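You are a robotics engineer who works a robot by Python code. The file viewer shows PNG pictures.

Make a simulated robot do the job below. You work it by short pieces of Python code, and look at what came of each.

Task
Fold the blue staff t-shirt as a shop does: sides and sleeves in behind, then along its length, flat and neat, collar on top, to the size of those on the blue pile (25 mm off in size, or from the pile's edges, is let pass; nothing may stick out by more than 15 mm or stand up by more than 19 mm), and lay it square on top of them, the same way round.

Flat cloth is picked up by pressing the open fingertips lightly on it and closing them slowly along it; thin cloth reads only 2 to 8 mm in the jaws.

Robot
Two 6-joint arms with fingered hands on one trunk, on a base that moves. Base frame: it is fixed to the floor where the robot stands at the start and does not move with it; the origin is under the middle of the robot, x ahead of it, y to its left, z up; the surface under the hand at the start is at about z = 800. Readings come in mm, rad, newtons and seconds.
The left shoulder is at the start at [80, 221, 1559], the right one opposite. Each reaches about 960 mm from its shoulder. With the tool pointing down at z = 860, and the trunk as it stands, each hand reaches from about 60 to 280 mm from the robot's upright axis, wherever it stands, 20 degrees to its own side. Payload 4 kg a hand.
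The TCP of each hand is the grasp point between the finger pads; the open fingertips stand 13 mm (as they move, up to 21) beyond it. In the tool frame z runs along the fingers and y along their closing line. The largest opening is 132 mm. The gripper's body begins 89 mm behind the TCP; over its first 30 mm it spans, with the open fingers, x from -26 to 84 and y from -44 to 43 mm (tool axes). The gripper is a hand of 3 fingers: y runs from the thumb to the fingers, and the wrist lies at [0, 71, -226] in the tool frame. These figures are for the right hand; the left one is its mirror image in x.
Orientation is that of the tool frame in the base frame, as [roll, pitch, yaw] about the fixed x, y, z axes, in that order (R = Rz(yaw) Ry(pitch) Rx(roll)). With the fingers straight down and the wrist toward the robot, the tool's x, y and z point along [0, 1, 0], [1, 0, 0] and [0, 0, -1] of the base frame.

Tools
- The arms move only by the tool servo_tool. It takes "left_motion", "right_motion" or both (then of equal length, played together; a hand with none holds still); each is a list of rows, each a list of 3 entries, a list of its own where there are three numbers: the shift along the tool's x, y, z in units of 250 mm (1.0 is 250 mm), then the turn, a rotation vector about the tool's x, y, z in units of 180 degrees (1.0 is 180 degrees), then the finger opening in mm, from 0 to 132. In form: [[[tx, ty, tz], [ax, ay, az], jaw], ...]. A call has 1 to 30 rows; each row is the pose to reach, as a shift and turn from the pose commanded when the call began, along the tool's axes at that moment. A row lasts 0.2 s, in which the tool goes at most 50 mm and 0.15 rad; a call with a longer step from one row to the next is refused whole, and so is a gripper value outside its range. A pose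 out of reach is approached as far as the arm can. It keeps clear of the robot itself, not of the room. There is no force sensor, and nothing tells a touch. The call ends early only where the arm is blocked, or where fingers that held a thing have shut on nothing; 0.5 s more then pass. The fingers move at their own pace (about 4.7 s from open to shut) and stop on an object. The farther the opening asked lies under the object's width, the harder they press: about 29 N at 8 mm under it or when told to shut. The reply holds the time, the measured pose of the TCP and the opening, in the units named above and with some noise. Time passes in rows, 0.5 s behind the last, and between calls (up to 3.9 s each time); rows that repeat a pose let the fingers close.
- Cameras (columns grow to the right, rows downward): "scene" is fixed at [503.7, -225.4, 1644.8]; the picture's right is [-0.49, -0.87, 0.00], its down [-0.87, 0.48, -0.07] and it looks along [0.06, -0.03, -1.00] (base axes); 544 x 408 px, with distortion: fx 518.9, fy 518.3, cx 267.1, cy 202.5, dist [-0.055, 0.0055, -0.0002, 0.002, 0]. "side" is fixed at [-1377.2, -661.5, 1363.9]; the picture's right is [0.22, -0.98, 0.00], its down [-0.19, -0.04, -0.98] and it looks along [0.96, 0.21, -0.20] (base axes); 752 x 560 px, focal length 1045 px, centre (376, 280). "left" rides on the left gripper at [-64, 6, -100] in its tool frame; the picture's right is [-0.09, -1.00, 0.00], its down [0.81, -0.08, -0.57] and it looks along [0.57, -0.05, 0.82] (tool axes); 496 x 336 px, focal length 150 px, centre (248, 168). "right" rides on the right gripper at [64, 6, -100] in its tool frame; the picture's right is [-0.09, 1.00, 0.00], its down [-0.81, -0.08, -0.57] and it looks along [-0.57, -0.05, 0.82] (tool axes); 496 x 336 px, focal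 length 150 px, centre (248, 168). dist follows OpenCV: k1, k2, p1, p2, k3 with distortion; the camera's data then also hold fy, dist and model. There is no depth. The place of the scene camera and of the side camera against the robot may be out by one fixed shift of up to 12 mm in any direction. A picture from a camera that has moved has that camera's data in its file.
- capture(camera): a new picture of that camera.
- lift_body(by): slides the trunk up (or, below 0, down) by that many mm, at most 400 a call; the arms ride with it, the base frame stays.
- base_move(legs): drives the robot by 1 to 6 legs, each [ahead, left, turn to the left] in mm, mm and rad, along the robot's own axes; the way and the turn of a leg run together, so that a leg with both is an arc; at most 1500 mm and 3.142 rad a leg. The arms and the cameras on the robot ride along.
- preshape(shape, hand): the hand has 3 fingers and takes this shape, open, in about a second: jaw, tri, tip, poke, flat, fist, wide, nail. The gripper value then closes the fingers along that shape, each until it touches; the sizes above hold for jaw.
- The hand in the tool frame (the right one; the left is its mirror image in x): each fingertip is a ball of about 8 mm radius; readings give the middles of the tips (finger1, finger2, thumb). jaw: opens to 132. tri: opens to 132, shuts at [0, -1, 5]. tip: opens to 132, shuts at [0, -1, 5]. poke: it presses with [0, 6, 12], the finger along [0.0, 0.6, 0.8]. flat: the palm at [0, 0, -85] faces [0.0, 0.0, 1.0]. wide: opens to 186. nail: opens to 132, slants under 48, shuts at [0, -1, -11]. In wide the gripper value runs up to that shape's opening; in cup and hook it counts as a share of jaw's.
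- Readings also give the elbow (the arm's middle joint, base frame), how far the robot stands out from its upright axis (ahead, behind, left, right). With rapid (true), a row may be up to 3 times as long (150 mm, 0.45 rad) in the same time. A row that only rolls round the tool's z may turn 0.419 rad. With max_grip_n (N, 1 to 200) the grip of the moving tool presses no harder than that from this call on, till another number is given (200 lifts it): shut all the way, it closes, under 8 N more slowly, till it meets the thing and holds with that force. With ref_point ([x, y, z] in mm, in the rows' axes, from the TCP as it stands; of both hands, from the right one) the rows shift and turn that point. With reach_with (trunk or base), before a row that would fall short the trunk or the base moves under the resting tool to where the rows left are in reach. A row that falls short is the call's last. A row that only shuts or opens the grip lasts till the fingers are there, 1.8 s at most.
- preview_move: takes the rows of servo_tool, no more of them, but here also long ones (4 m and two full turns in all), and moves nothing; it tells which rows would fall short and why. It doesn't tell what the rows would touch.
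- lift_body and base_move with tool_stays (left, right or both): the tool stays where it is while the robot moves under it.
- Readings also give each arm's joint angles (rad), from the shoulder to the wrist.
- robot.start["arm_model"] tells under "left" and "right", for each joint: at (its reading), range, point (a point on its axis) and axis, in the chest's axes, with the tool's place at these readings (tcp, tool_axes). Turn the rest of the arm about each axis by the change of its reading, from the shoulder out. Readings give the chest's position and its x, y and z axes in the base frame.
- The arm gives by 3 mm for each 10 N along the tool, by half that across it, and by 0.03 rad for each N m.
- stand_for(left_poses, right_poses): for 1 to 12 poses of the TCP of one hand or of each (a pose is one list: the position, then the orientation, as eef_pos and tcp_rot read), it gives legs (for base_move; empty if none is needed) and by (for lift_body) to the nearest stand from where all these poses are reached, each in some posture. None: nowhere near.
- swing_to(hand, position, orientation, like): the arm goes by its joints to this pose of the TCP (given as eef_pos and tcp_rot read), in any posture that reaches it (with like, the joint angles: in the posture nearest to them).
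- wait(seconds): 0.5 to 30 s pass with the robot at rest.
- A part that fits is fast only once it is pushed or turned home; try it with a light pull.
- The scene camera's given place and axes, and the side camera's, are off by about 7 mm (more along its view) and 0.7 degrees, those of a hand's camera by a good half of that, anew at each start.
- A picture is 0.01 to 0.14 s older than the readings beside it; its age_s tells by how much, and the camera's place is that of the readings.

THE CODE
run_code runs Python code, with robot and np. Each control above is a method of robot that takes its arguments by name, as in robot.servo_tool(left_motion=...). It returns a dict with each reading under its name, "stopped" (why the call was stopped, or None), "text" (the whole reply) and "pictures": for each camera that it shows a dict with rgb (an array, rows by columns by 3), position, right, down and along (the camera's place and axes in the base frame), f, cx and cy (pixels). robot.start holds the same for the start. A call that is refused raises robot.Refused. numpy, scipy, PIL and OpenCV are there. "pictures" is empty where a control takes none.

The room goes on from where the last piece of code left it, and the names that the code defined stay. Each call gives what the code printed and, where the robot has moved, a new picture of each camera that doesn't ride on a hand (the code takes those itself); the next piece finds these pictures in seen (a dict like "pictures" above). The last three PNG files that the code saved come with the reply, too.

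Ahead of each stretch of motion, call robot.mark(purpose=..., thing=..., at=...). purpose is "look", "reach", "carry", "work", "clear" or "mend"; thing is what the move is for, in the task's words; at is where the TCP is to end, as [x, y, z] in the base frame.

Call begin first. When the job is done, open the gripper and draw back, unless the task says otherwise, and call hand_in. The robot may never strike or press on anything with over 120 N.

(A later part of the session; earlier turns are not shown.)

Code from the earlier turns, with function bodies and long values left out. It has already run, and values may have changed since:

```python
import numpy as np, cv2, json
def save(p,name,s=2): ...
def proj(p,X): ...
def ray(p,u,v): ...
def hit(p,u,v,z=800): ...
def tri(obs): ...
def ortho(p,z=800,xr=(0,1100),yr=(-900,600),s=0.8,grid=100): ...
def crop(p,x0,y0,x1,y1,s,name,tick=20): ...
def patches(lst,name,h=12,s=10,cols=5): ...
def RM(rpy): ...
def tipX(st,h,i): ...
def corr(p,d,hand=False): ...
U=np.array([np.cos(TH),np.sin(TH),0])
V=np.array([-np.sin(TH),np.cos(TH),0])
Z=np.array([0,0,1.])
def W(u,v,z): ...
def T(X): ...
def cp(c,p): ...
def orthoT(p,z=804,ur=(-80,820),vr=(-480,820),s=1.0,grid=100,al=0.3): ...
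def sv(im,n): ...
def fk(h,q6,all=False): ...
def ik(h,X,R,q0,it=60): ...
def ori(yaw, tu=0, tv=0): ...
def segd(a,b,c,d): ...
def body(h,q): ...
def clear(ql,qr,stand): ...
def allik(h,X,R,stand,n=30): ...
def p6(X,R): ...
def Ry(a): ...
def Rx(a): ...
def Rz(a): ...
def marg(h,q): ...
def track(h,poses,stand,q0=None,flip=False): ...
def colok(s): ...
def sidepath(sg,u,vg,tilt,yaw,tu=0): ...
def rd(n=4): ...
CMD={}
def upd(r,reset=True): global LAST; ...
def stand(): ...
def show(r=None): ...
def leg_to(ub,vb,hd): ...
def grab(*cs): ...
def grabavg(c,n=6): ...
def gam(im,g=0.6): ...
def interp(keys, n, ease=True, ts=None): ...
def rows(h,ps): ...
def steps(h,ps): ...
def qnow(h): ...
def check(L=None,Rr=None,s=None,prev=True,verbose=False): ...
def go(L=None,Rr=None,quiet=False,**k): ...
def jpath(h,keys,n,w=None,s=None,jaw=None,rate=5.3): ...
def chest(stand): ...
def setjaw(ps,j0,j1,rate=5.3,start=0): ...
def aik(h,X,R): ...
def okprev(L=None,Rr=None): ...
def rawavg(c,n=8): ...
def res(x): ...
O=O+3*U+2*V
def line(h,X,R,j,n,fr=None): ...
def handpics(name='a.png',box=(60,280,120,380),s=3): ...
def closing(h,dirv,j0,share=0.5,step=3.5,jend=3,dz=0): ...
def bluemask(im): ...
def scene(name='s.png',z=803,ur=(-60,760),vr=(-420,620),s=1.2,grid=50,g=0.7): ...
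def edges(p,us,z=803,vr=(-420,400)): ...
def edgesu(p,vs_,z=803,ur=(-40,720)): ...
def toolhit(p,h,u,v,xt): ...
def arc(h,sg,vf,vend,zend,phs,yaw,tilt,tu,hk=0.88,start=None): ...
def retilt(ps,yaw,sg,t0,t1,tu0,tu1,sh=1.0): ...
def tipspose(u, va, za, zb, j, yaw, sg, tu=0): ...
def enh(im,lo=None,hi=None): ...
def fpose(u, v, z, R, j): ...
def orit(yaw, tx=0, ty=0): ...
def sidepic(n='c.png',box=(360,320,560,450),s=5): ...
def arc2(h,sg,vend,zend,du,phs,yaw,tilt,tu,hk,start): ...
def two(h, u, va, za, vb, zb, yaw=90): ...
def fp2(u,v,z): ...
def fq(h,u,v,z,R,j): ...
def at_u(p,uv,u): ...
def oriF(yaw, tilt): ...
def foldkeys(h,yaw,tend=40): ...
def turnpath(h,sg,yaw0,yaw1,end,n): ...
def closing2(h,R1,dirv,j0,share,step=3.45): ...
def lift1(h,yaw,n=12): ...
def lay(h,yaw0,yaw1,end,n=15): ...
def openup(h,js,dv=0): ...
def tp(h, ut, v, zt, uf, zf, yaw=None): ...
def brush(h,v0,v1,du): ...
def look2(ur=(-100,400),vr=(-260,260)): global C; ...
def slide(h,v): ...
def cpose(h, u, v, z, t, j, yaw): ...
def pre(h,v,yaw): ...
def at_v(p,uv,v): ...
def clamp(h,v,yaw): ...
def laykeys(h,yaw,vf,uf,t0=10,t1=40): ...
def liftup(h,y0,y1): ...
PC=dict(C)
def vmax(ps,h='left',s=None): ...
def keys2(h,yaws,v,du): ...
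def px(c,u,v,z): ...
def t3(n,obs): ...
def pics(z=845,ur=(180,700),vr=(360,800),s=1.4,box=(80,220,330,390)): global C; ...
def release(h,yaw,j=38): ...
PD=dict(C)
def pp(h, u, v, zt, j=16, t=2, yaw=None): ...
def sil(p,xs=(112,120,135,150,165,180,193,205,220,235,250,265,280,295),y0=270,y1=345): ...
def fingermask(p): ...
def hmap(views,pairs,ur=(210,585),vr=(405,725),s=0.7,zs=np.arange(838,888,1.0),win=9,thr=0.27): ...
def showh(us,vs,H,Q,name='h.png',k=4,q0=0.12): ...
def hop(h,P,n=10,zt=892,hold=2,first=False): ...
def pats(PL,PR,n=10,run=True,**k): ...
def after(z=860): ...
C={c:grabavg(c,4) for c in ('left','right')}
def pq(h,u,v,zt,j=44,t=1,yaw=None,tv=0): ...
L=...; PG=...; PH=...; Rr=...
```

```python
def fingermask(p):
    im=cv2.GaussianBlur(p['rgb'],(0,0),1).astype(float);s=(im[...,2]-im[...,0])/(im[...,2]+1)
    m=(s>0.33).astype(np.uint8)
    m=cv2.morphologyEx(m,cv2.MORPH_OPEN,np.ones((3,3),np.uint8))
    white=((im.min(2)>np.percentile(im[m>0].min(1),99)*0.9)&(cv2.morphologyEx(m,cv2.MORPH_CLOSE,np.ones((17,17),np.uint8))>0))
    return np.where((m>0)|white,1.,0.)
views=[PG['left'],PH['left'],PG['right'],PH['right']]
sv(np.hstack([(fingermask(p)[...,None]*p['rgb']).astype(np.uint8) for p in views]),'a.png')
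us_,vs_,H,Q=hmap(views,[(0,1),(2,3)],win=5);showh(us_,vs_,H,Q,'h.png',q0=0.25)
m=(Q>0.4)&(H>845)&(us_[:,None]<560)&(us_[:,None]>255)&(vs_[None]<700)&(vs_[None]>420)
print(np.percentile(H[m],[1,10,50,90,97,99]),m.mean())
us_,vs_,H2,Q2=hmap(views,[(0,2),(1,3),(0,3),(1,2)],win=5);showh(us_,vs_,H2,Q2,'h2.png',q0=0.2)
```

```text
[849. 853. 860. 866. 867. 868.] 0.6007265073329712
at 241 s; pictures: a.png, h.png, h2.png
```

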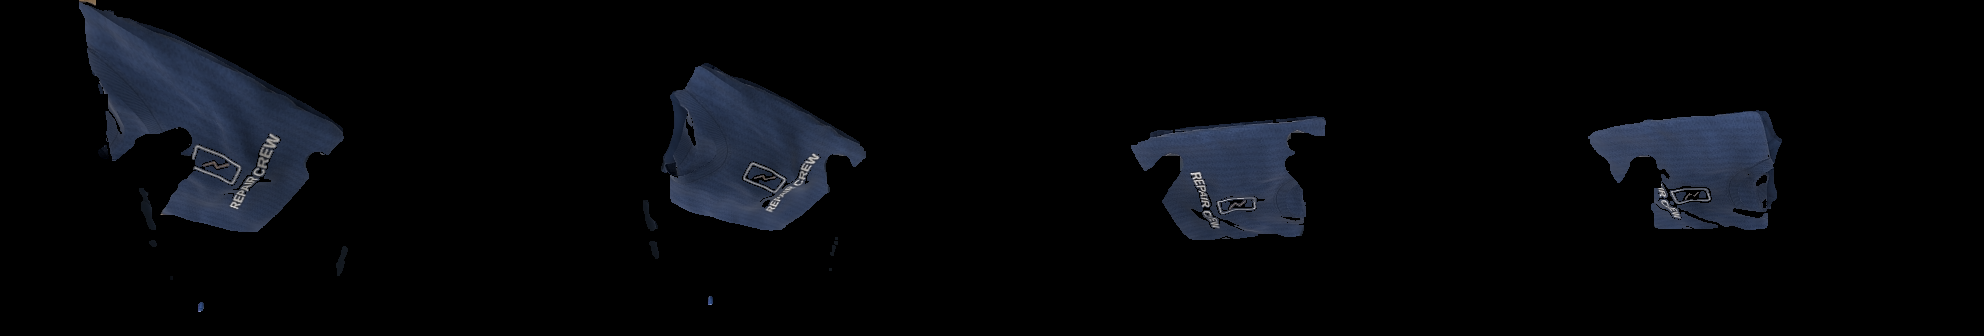

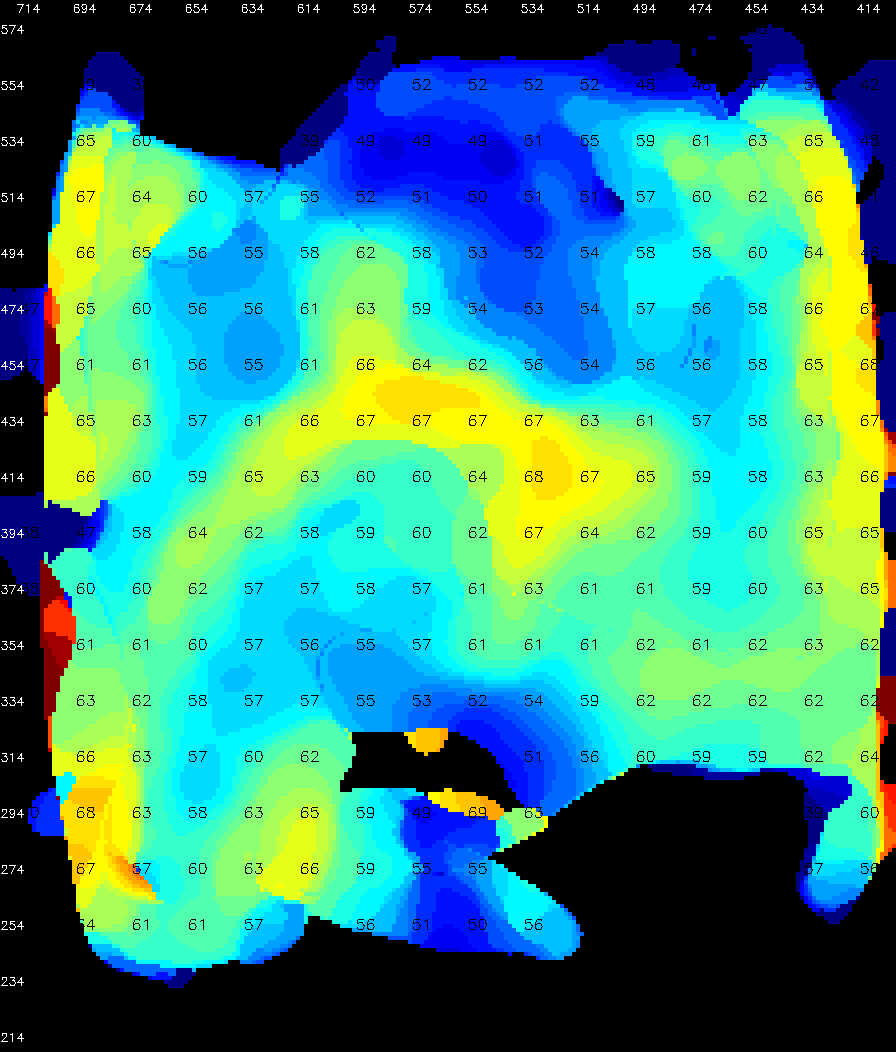

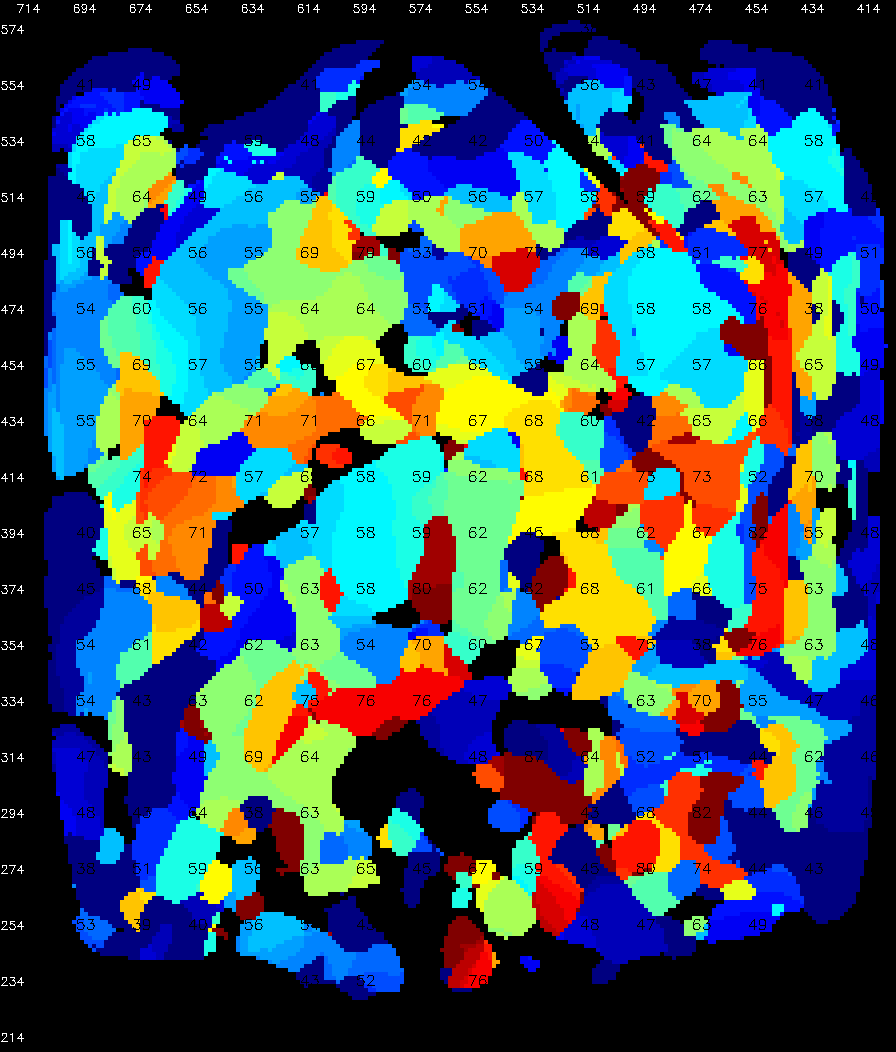

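```python
def strip(p,z,ur,vr,sv_=8,su=1.5):
    us=np.arange(ur[1],ur[0],-1/su);vs=np.arange(vr[1],vr[0],-1/sv_);Vv,Uu=np.meshgrid(vs,us)
    uv=np.nan_to_num(proj(p,O+Uu[...,None]*U+Vv[...,None]*V+z*Z).astype(np.float32),nan=-10)
    im=np.ascontiguousarray(gam(cv2.remap(p['rgb'],uv[...,0],uv[...,1],cv2.INTER_CUBIC),0.6))
    for v in range(int(np.ceil(vr[0]/10)*10),vr[1],10):
        c=int((vr[1]-v)*sv_);im[::4,c]=255;cv2.putText(im,str(v),(c-12,12),0,0.4,(255,255,0),1)
    for u in range(250,ur[1],50): cv2.putText(im,str(u),(0,int((ur[1]-u)*su)+4),0,0.4,(255,255,0),1)
    cv2.putText(im,'%d,%d z%d'%(T(p['position'])[1],T(p['position'])[2],z),(5,30),0,0.5,(255,0,0),1);im[:,-2:]=0
    return im
sv(np.hstack([strip(p,z,(210,590),(400,445)) for p,z in ((PC['right'],828),(PC['scene'],828),(PG['right'],857),(PH['right'],857),(PH['scene'],857))]),'a.png')
sv(np.hstack([strip(p,z,(210,590),(680,725)) for p,z in ((PC['left'],828),(PG['left'],843),(PH['left'],843),(PD['left'],843),(PD['left'],828))]),'b.png')
```

```text
Traceback (most recent call last):
  File "code106", line 10, in <module>
    sv(np.hstack([strip(p,z,(210,590),(400,445)) for p,z in ((PC['right'],828),(PC['scene'],828),(PG['right'],857),(PH['right'],857),(PH['scene'],857))]),'a.png')
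                  ~~~~~^^^^^^^^^^^^^^^^^^^^^^^^^
  File "code106", line 6, in strip
    c=int((vr[1]-v)*sv_);im[::4,c]=255;cv2.putText(im,str(v),(c-12,12),0,0.4,(255,255,0),1)
                         ~~^^^^^^^
IndexError: index 360 is out of bounds for axis 1 with size 360
at 241 s; pictures: none, as the robot has not moved
```

```python
sv(np.hstack([strip(p,z,(210,590),(399,445)) for p,z in ((PC['right'],828),(PC['scene'],828),(PG['right'],857),(PH['right'],857),(PH['scene'],857))]),'a.png')
sv(np.hstack([strip(p,z,(210,590),(679,725)) for p,z in ((PC['left'],828),(PG['left'],843),(PH['left'],843),(PD['left'],843),(PD['left'],828))]),'b.png')
```

```text
at 241 s; pictures: a.png, b.png
```

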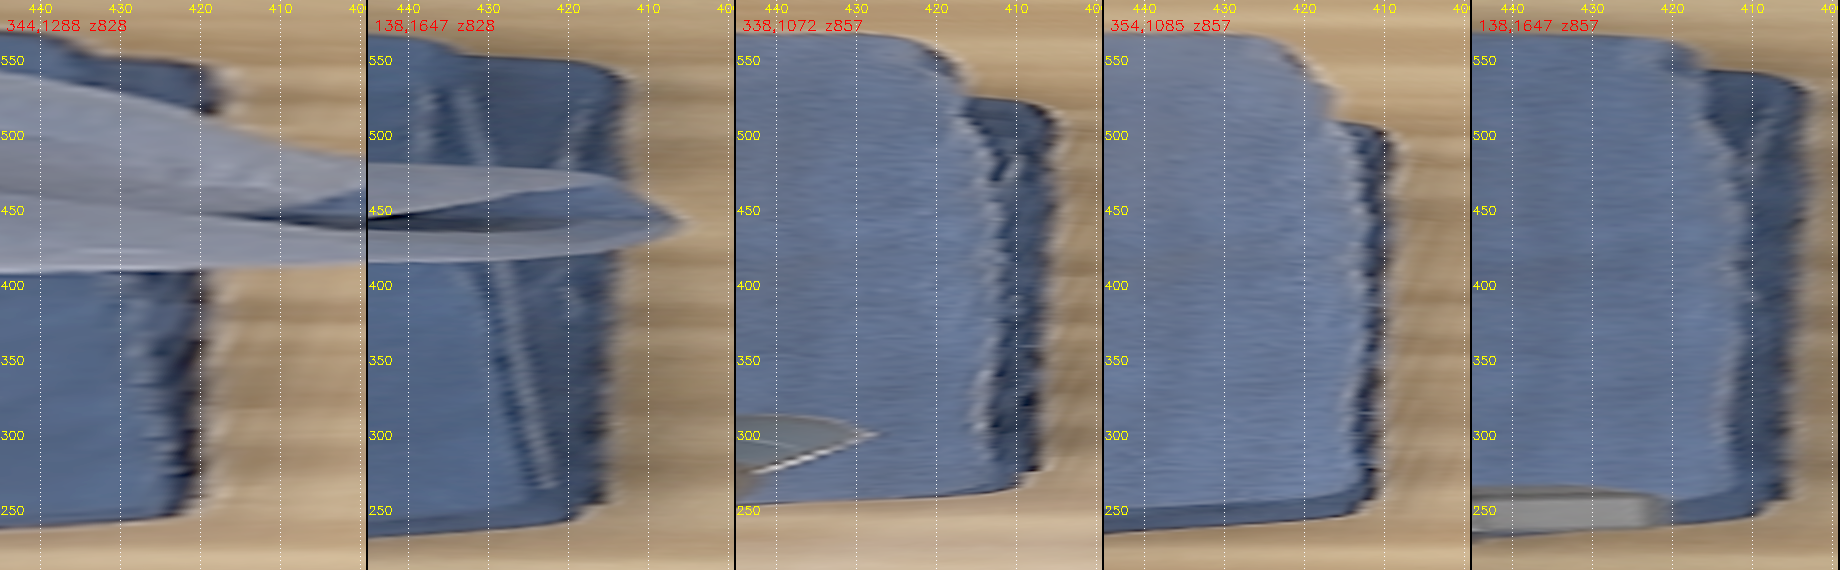

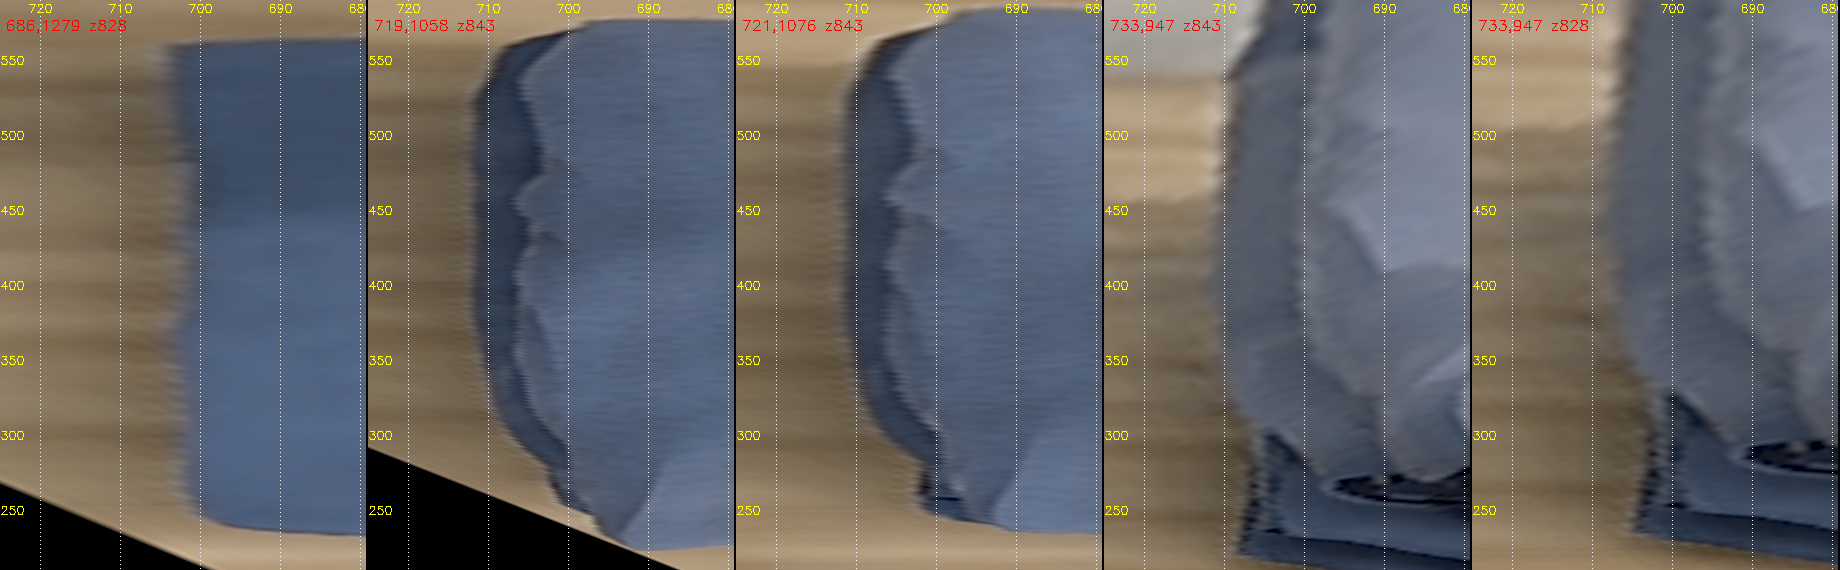

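```python
robot.mark(purpose='clear',thing='folded blue staff t-shirt on the pile',at=W(110,545,980).round().tolist())
r=robot.base_move(legs=[[-200,-120,0]]);upd(r);show()
PI={c:grabavg(c,8) for c in ('left','right','scene','side')}
sv(np.hstack([gam(orthoT(PI[c],z=858,ur=(160,620),vr=(380,760),s=1.7,grid=50,al=0.25),0.7) for c in ('left','right','scene')]),'a.png')
sv(np.hstack([cv2.resize(enh(PI[c]['rgb'])[0:300,40:456],None,fx=2.3,fy=2.3,interpolation=cv2.INTER_CUBIC) for c in ('left','right')]),'b.png')
crop(dict(rgb=enh(PI['side']['rgb'])),80,240,330,390,6,'c.png')
```

```text
t 243.9 stopped None stand [-374.   287.2    0.7 -249.7]
  left [113.5 544.7 979.8] cmd [113.5 544.7 979.8] rot err [0. 0. 0.] grip 132.0 q [ 0.    0.16  2.36 -0.23 -1.78 -2.92]
     tips [[41.2, 529.5, 968.9], [49.9, 506.3, 968.6], [183.7, 572.1, 981.2]] tz [5.9, 6.8, 3.5]
  right [ 94.4 299.4 979.9] cmd [ 94.4 299.4 979.9] rot err [0. 0. 0.] grip 131.3 q [-0.64  0.26  2.21 -0.46 -1.8  -2.74]
     tips [[20.3, 288.2, 969.2], [21.6, 312.1, 969.7], [169.1, 298.3, 980.9]] tz [5.8, 5.3, 4.0]
at 244 s; pictures: scene, side, a.png, b.png, c.png
```

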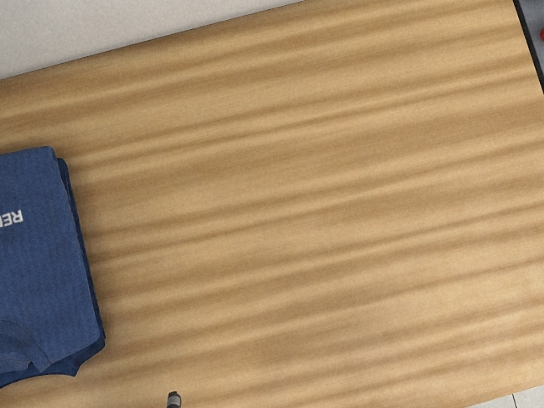

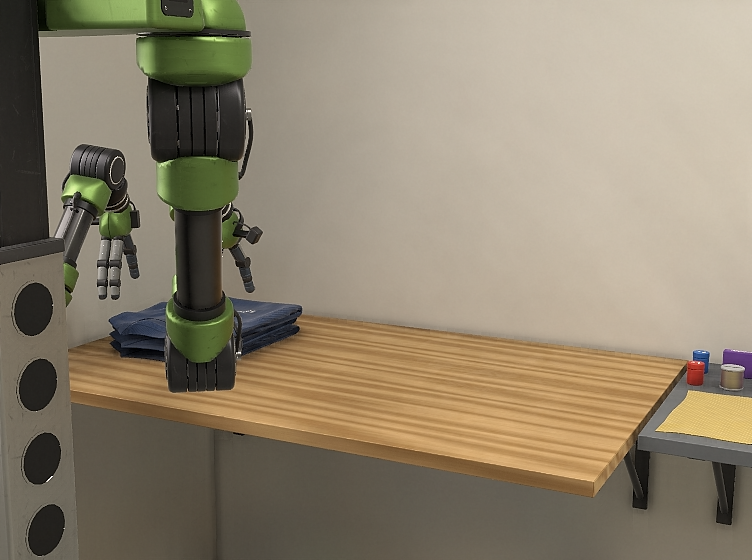

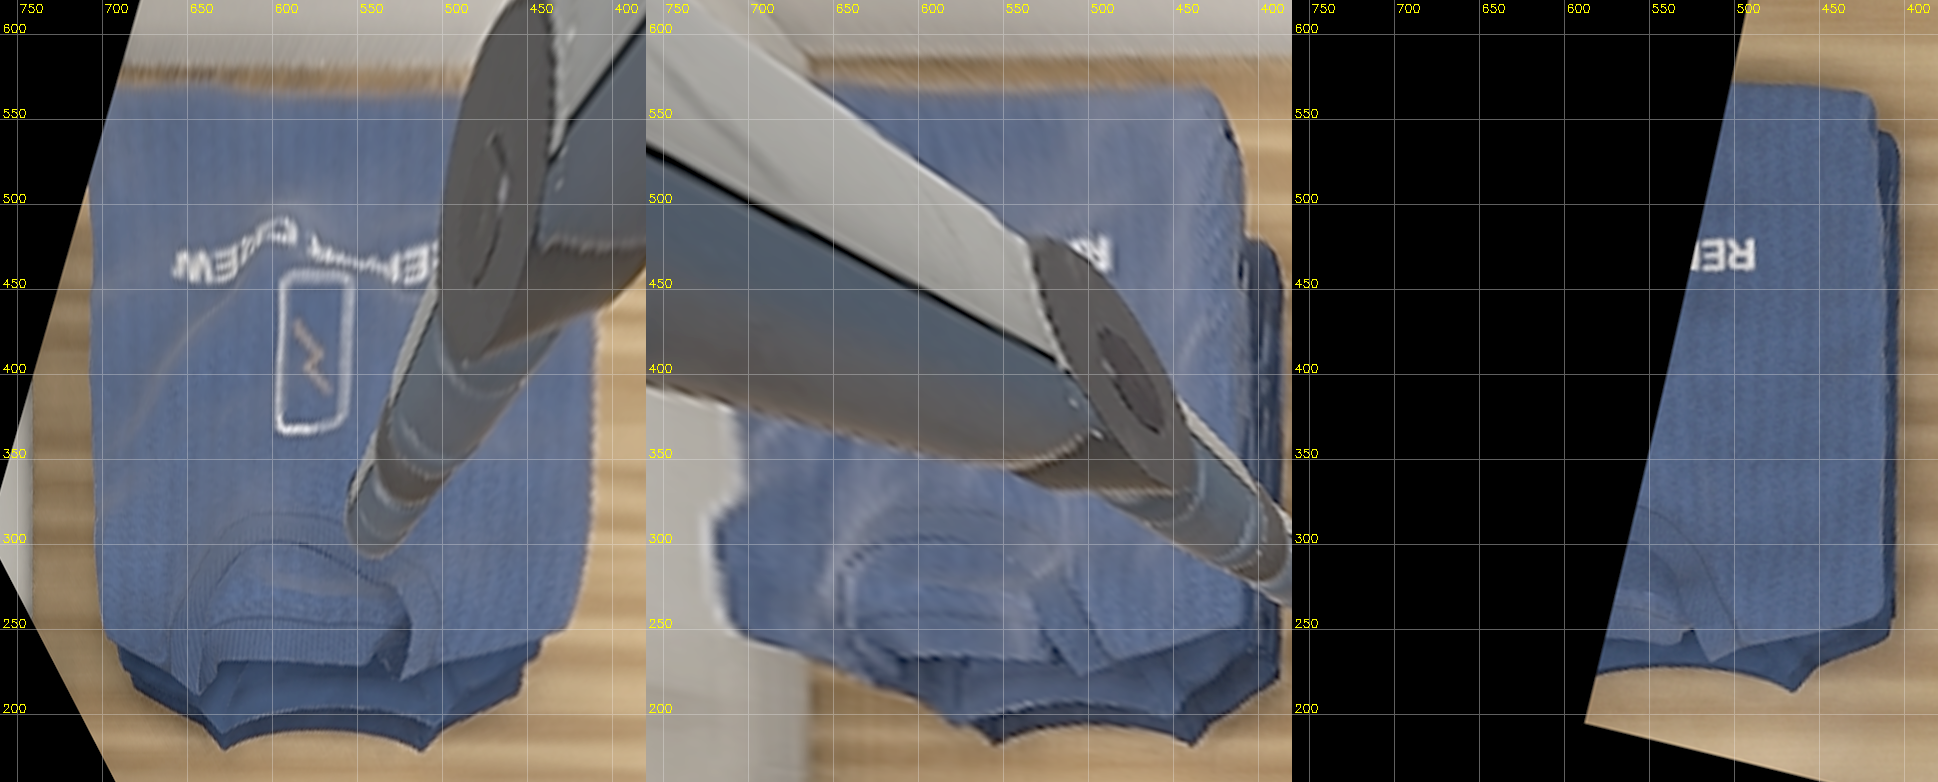

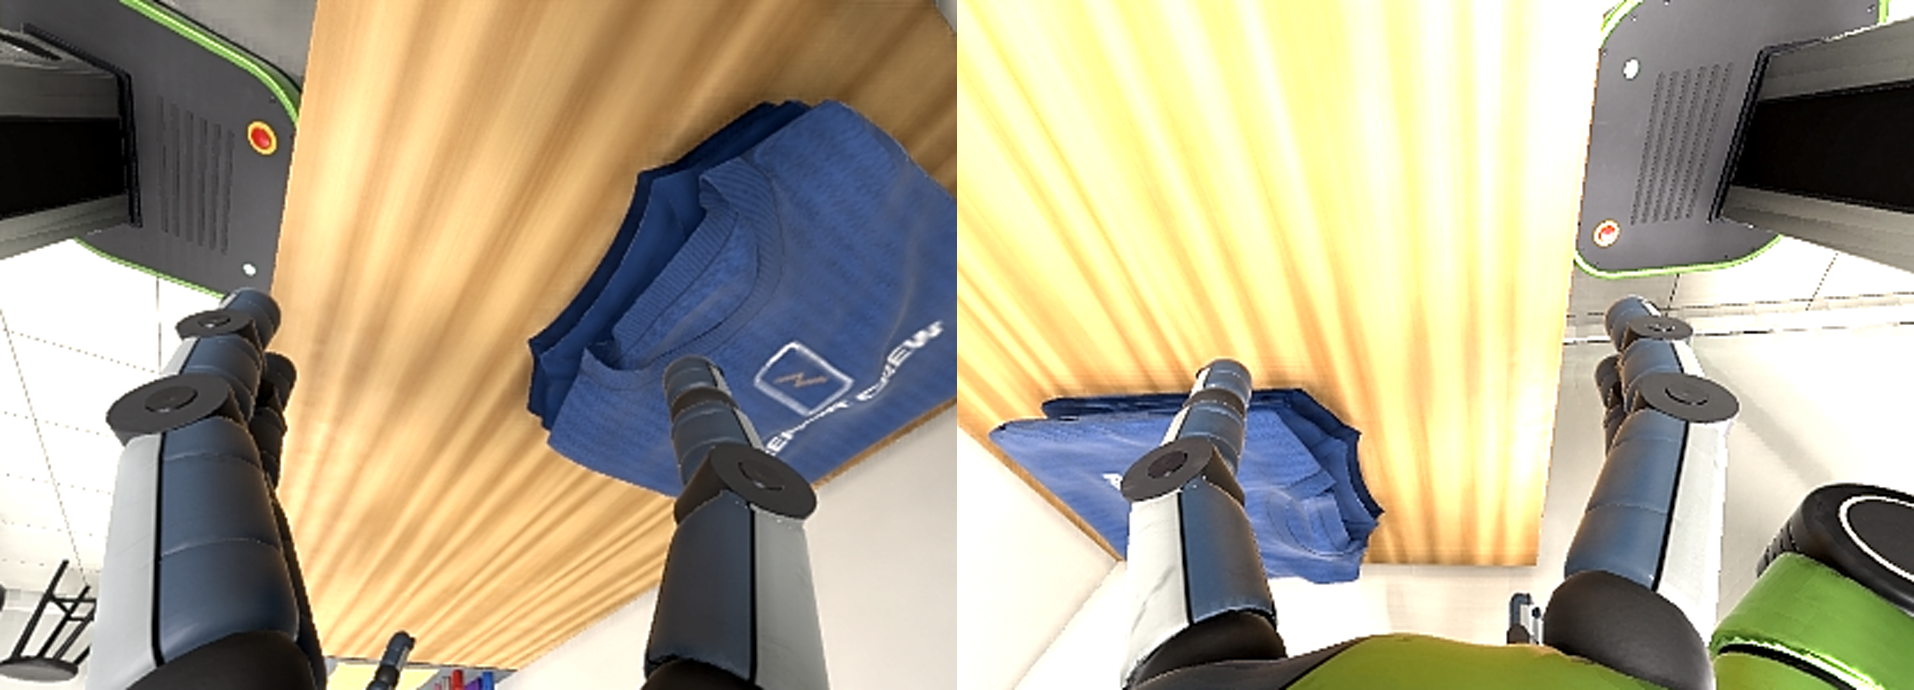

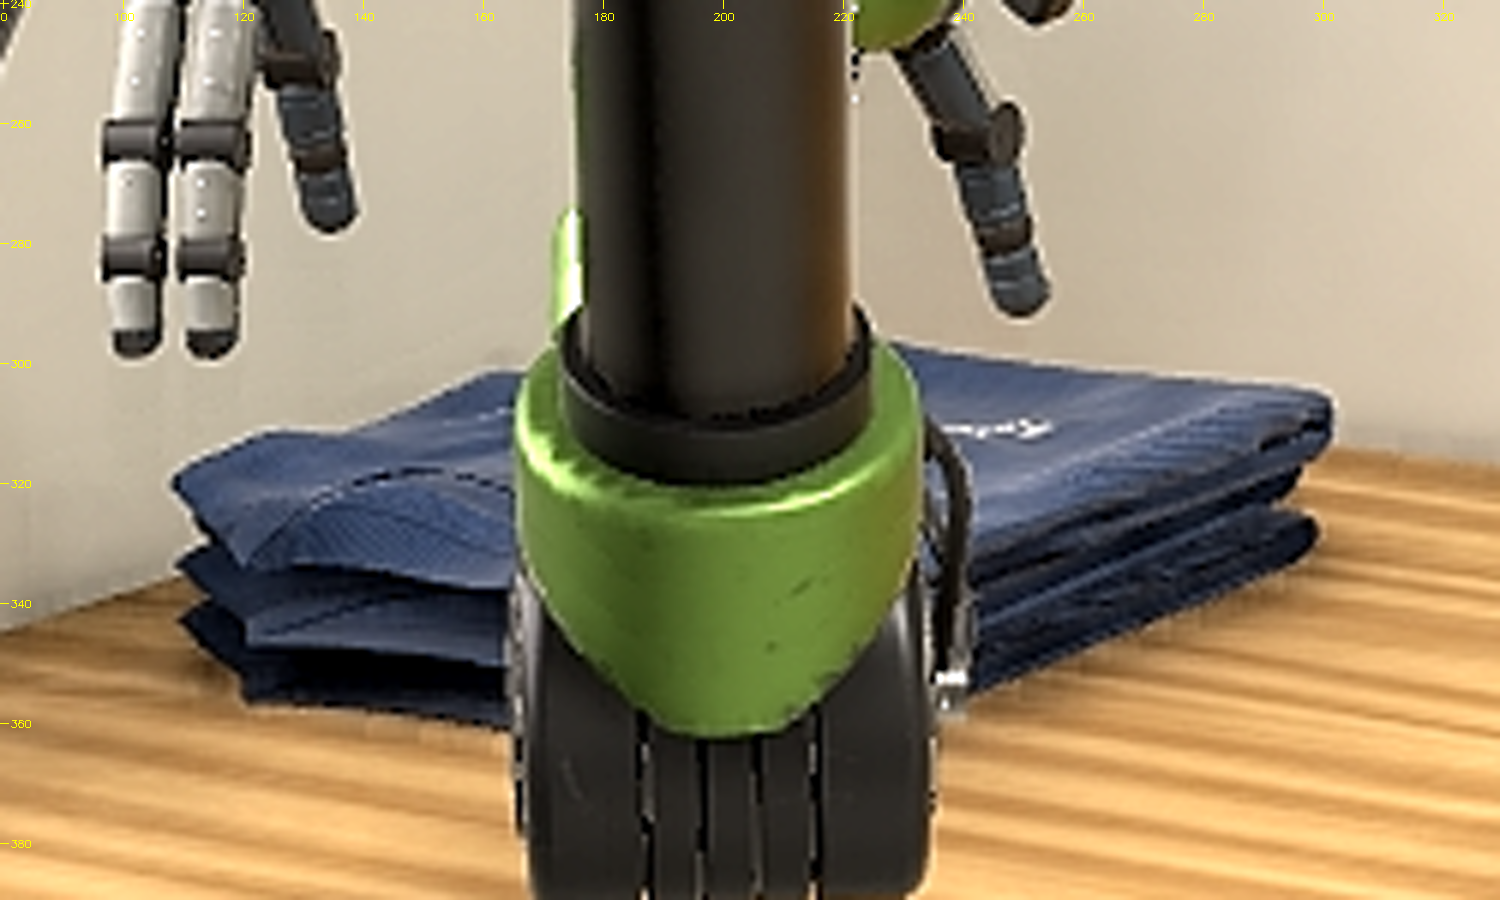

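Request:
hand_in()

```text
Handed in.
```

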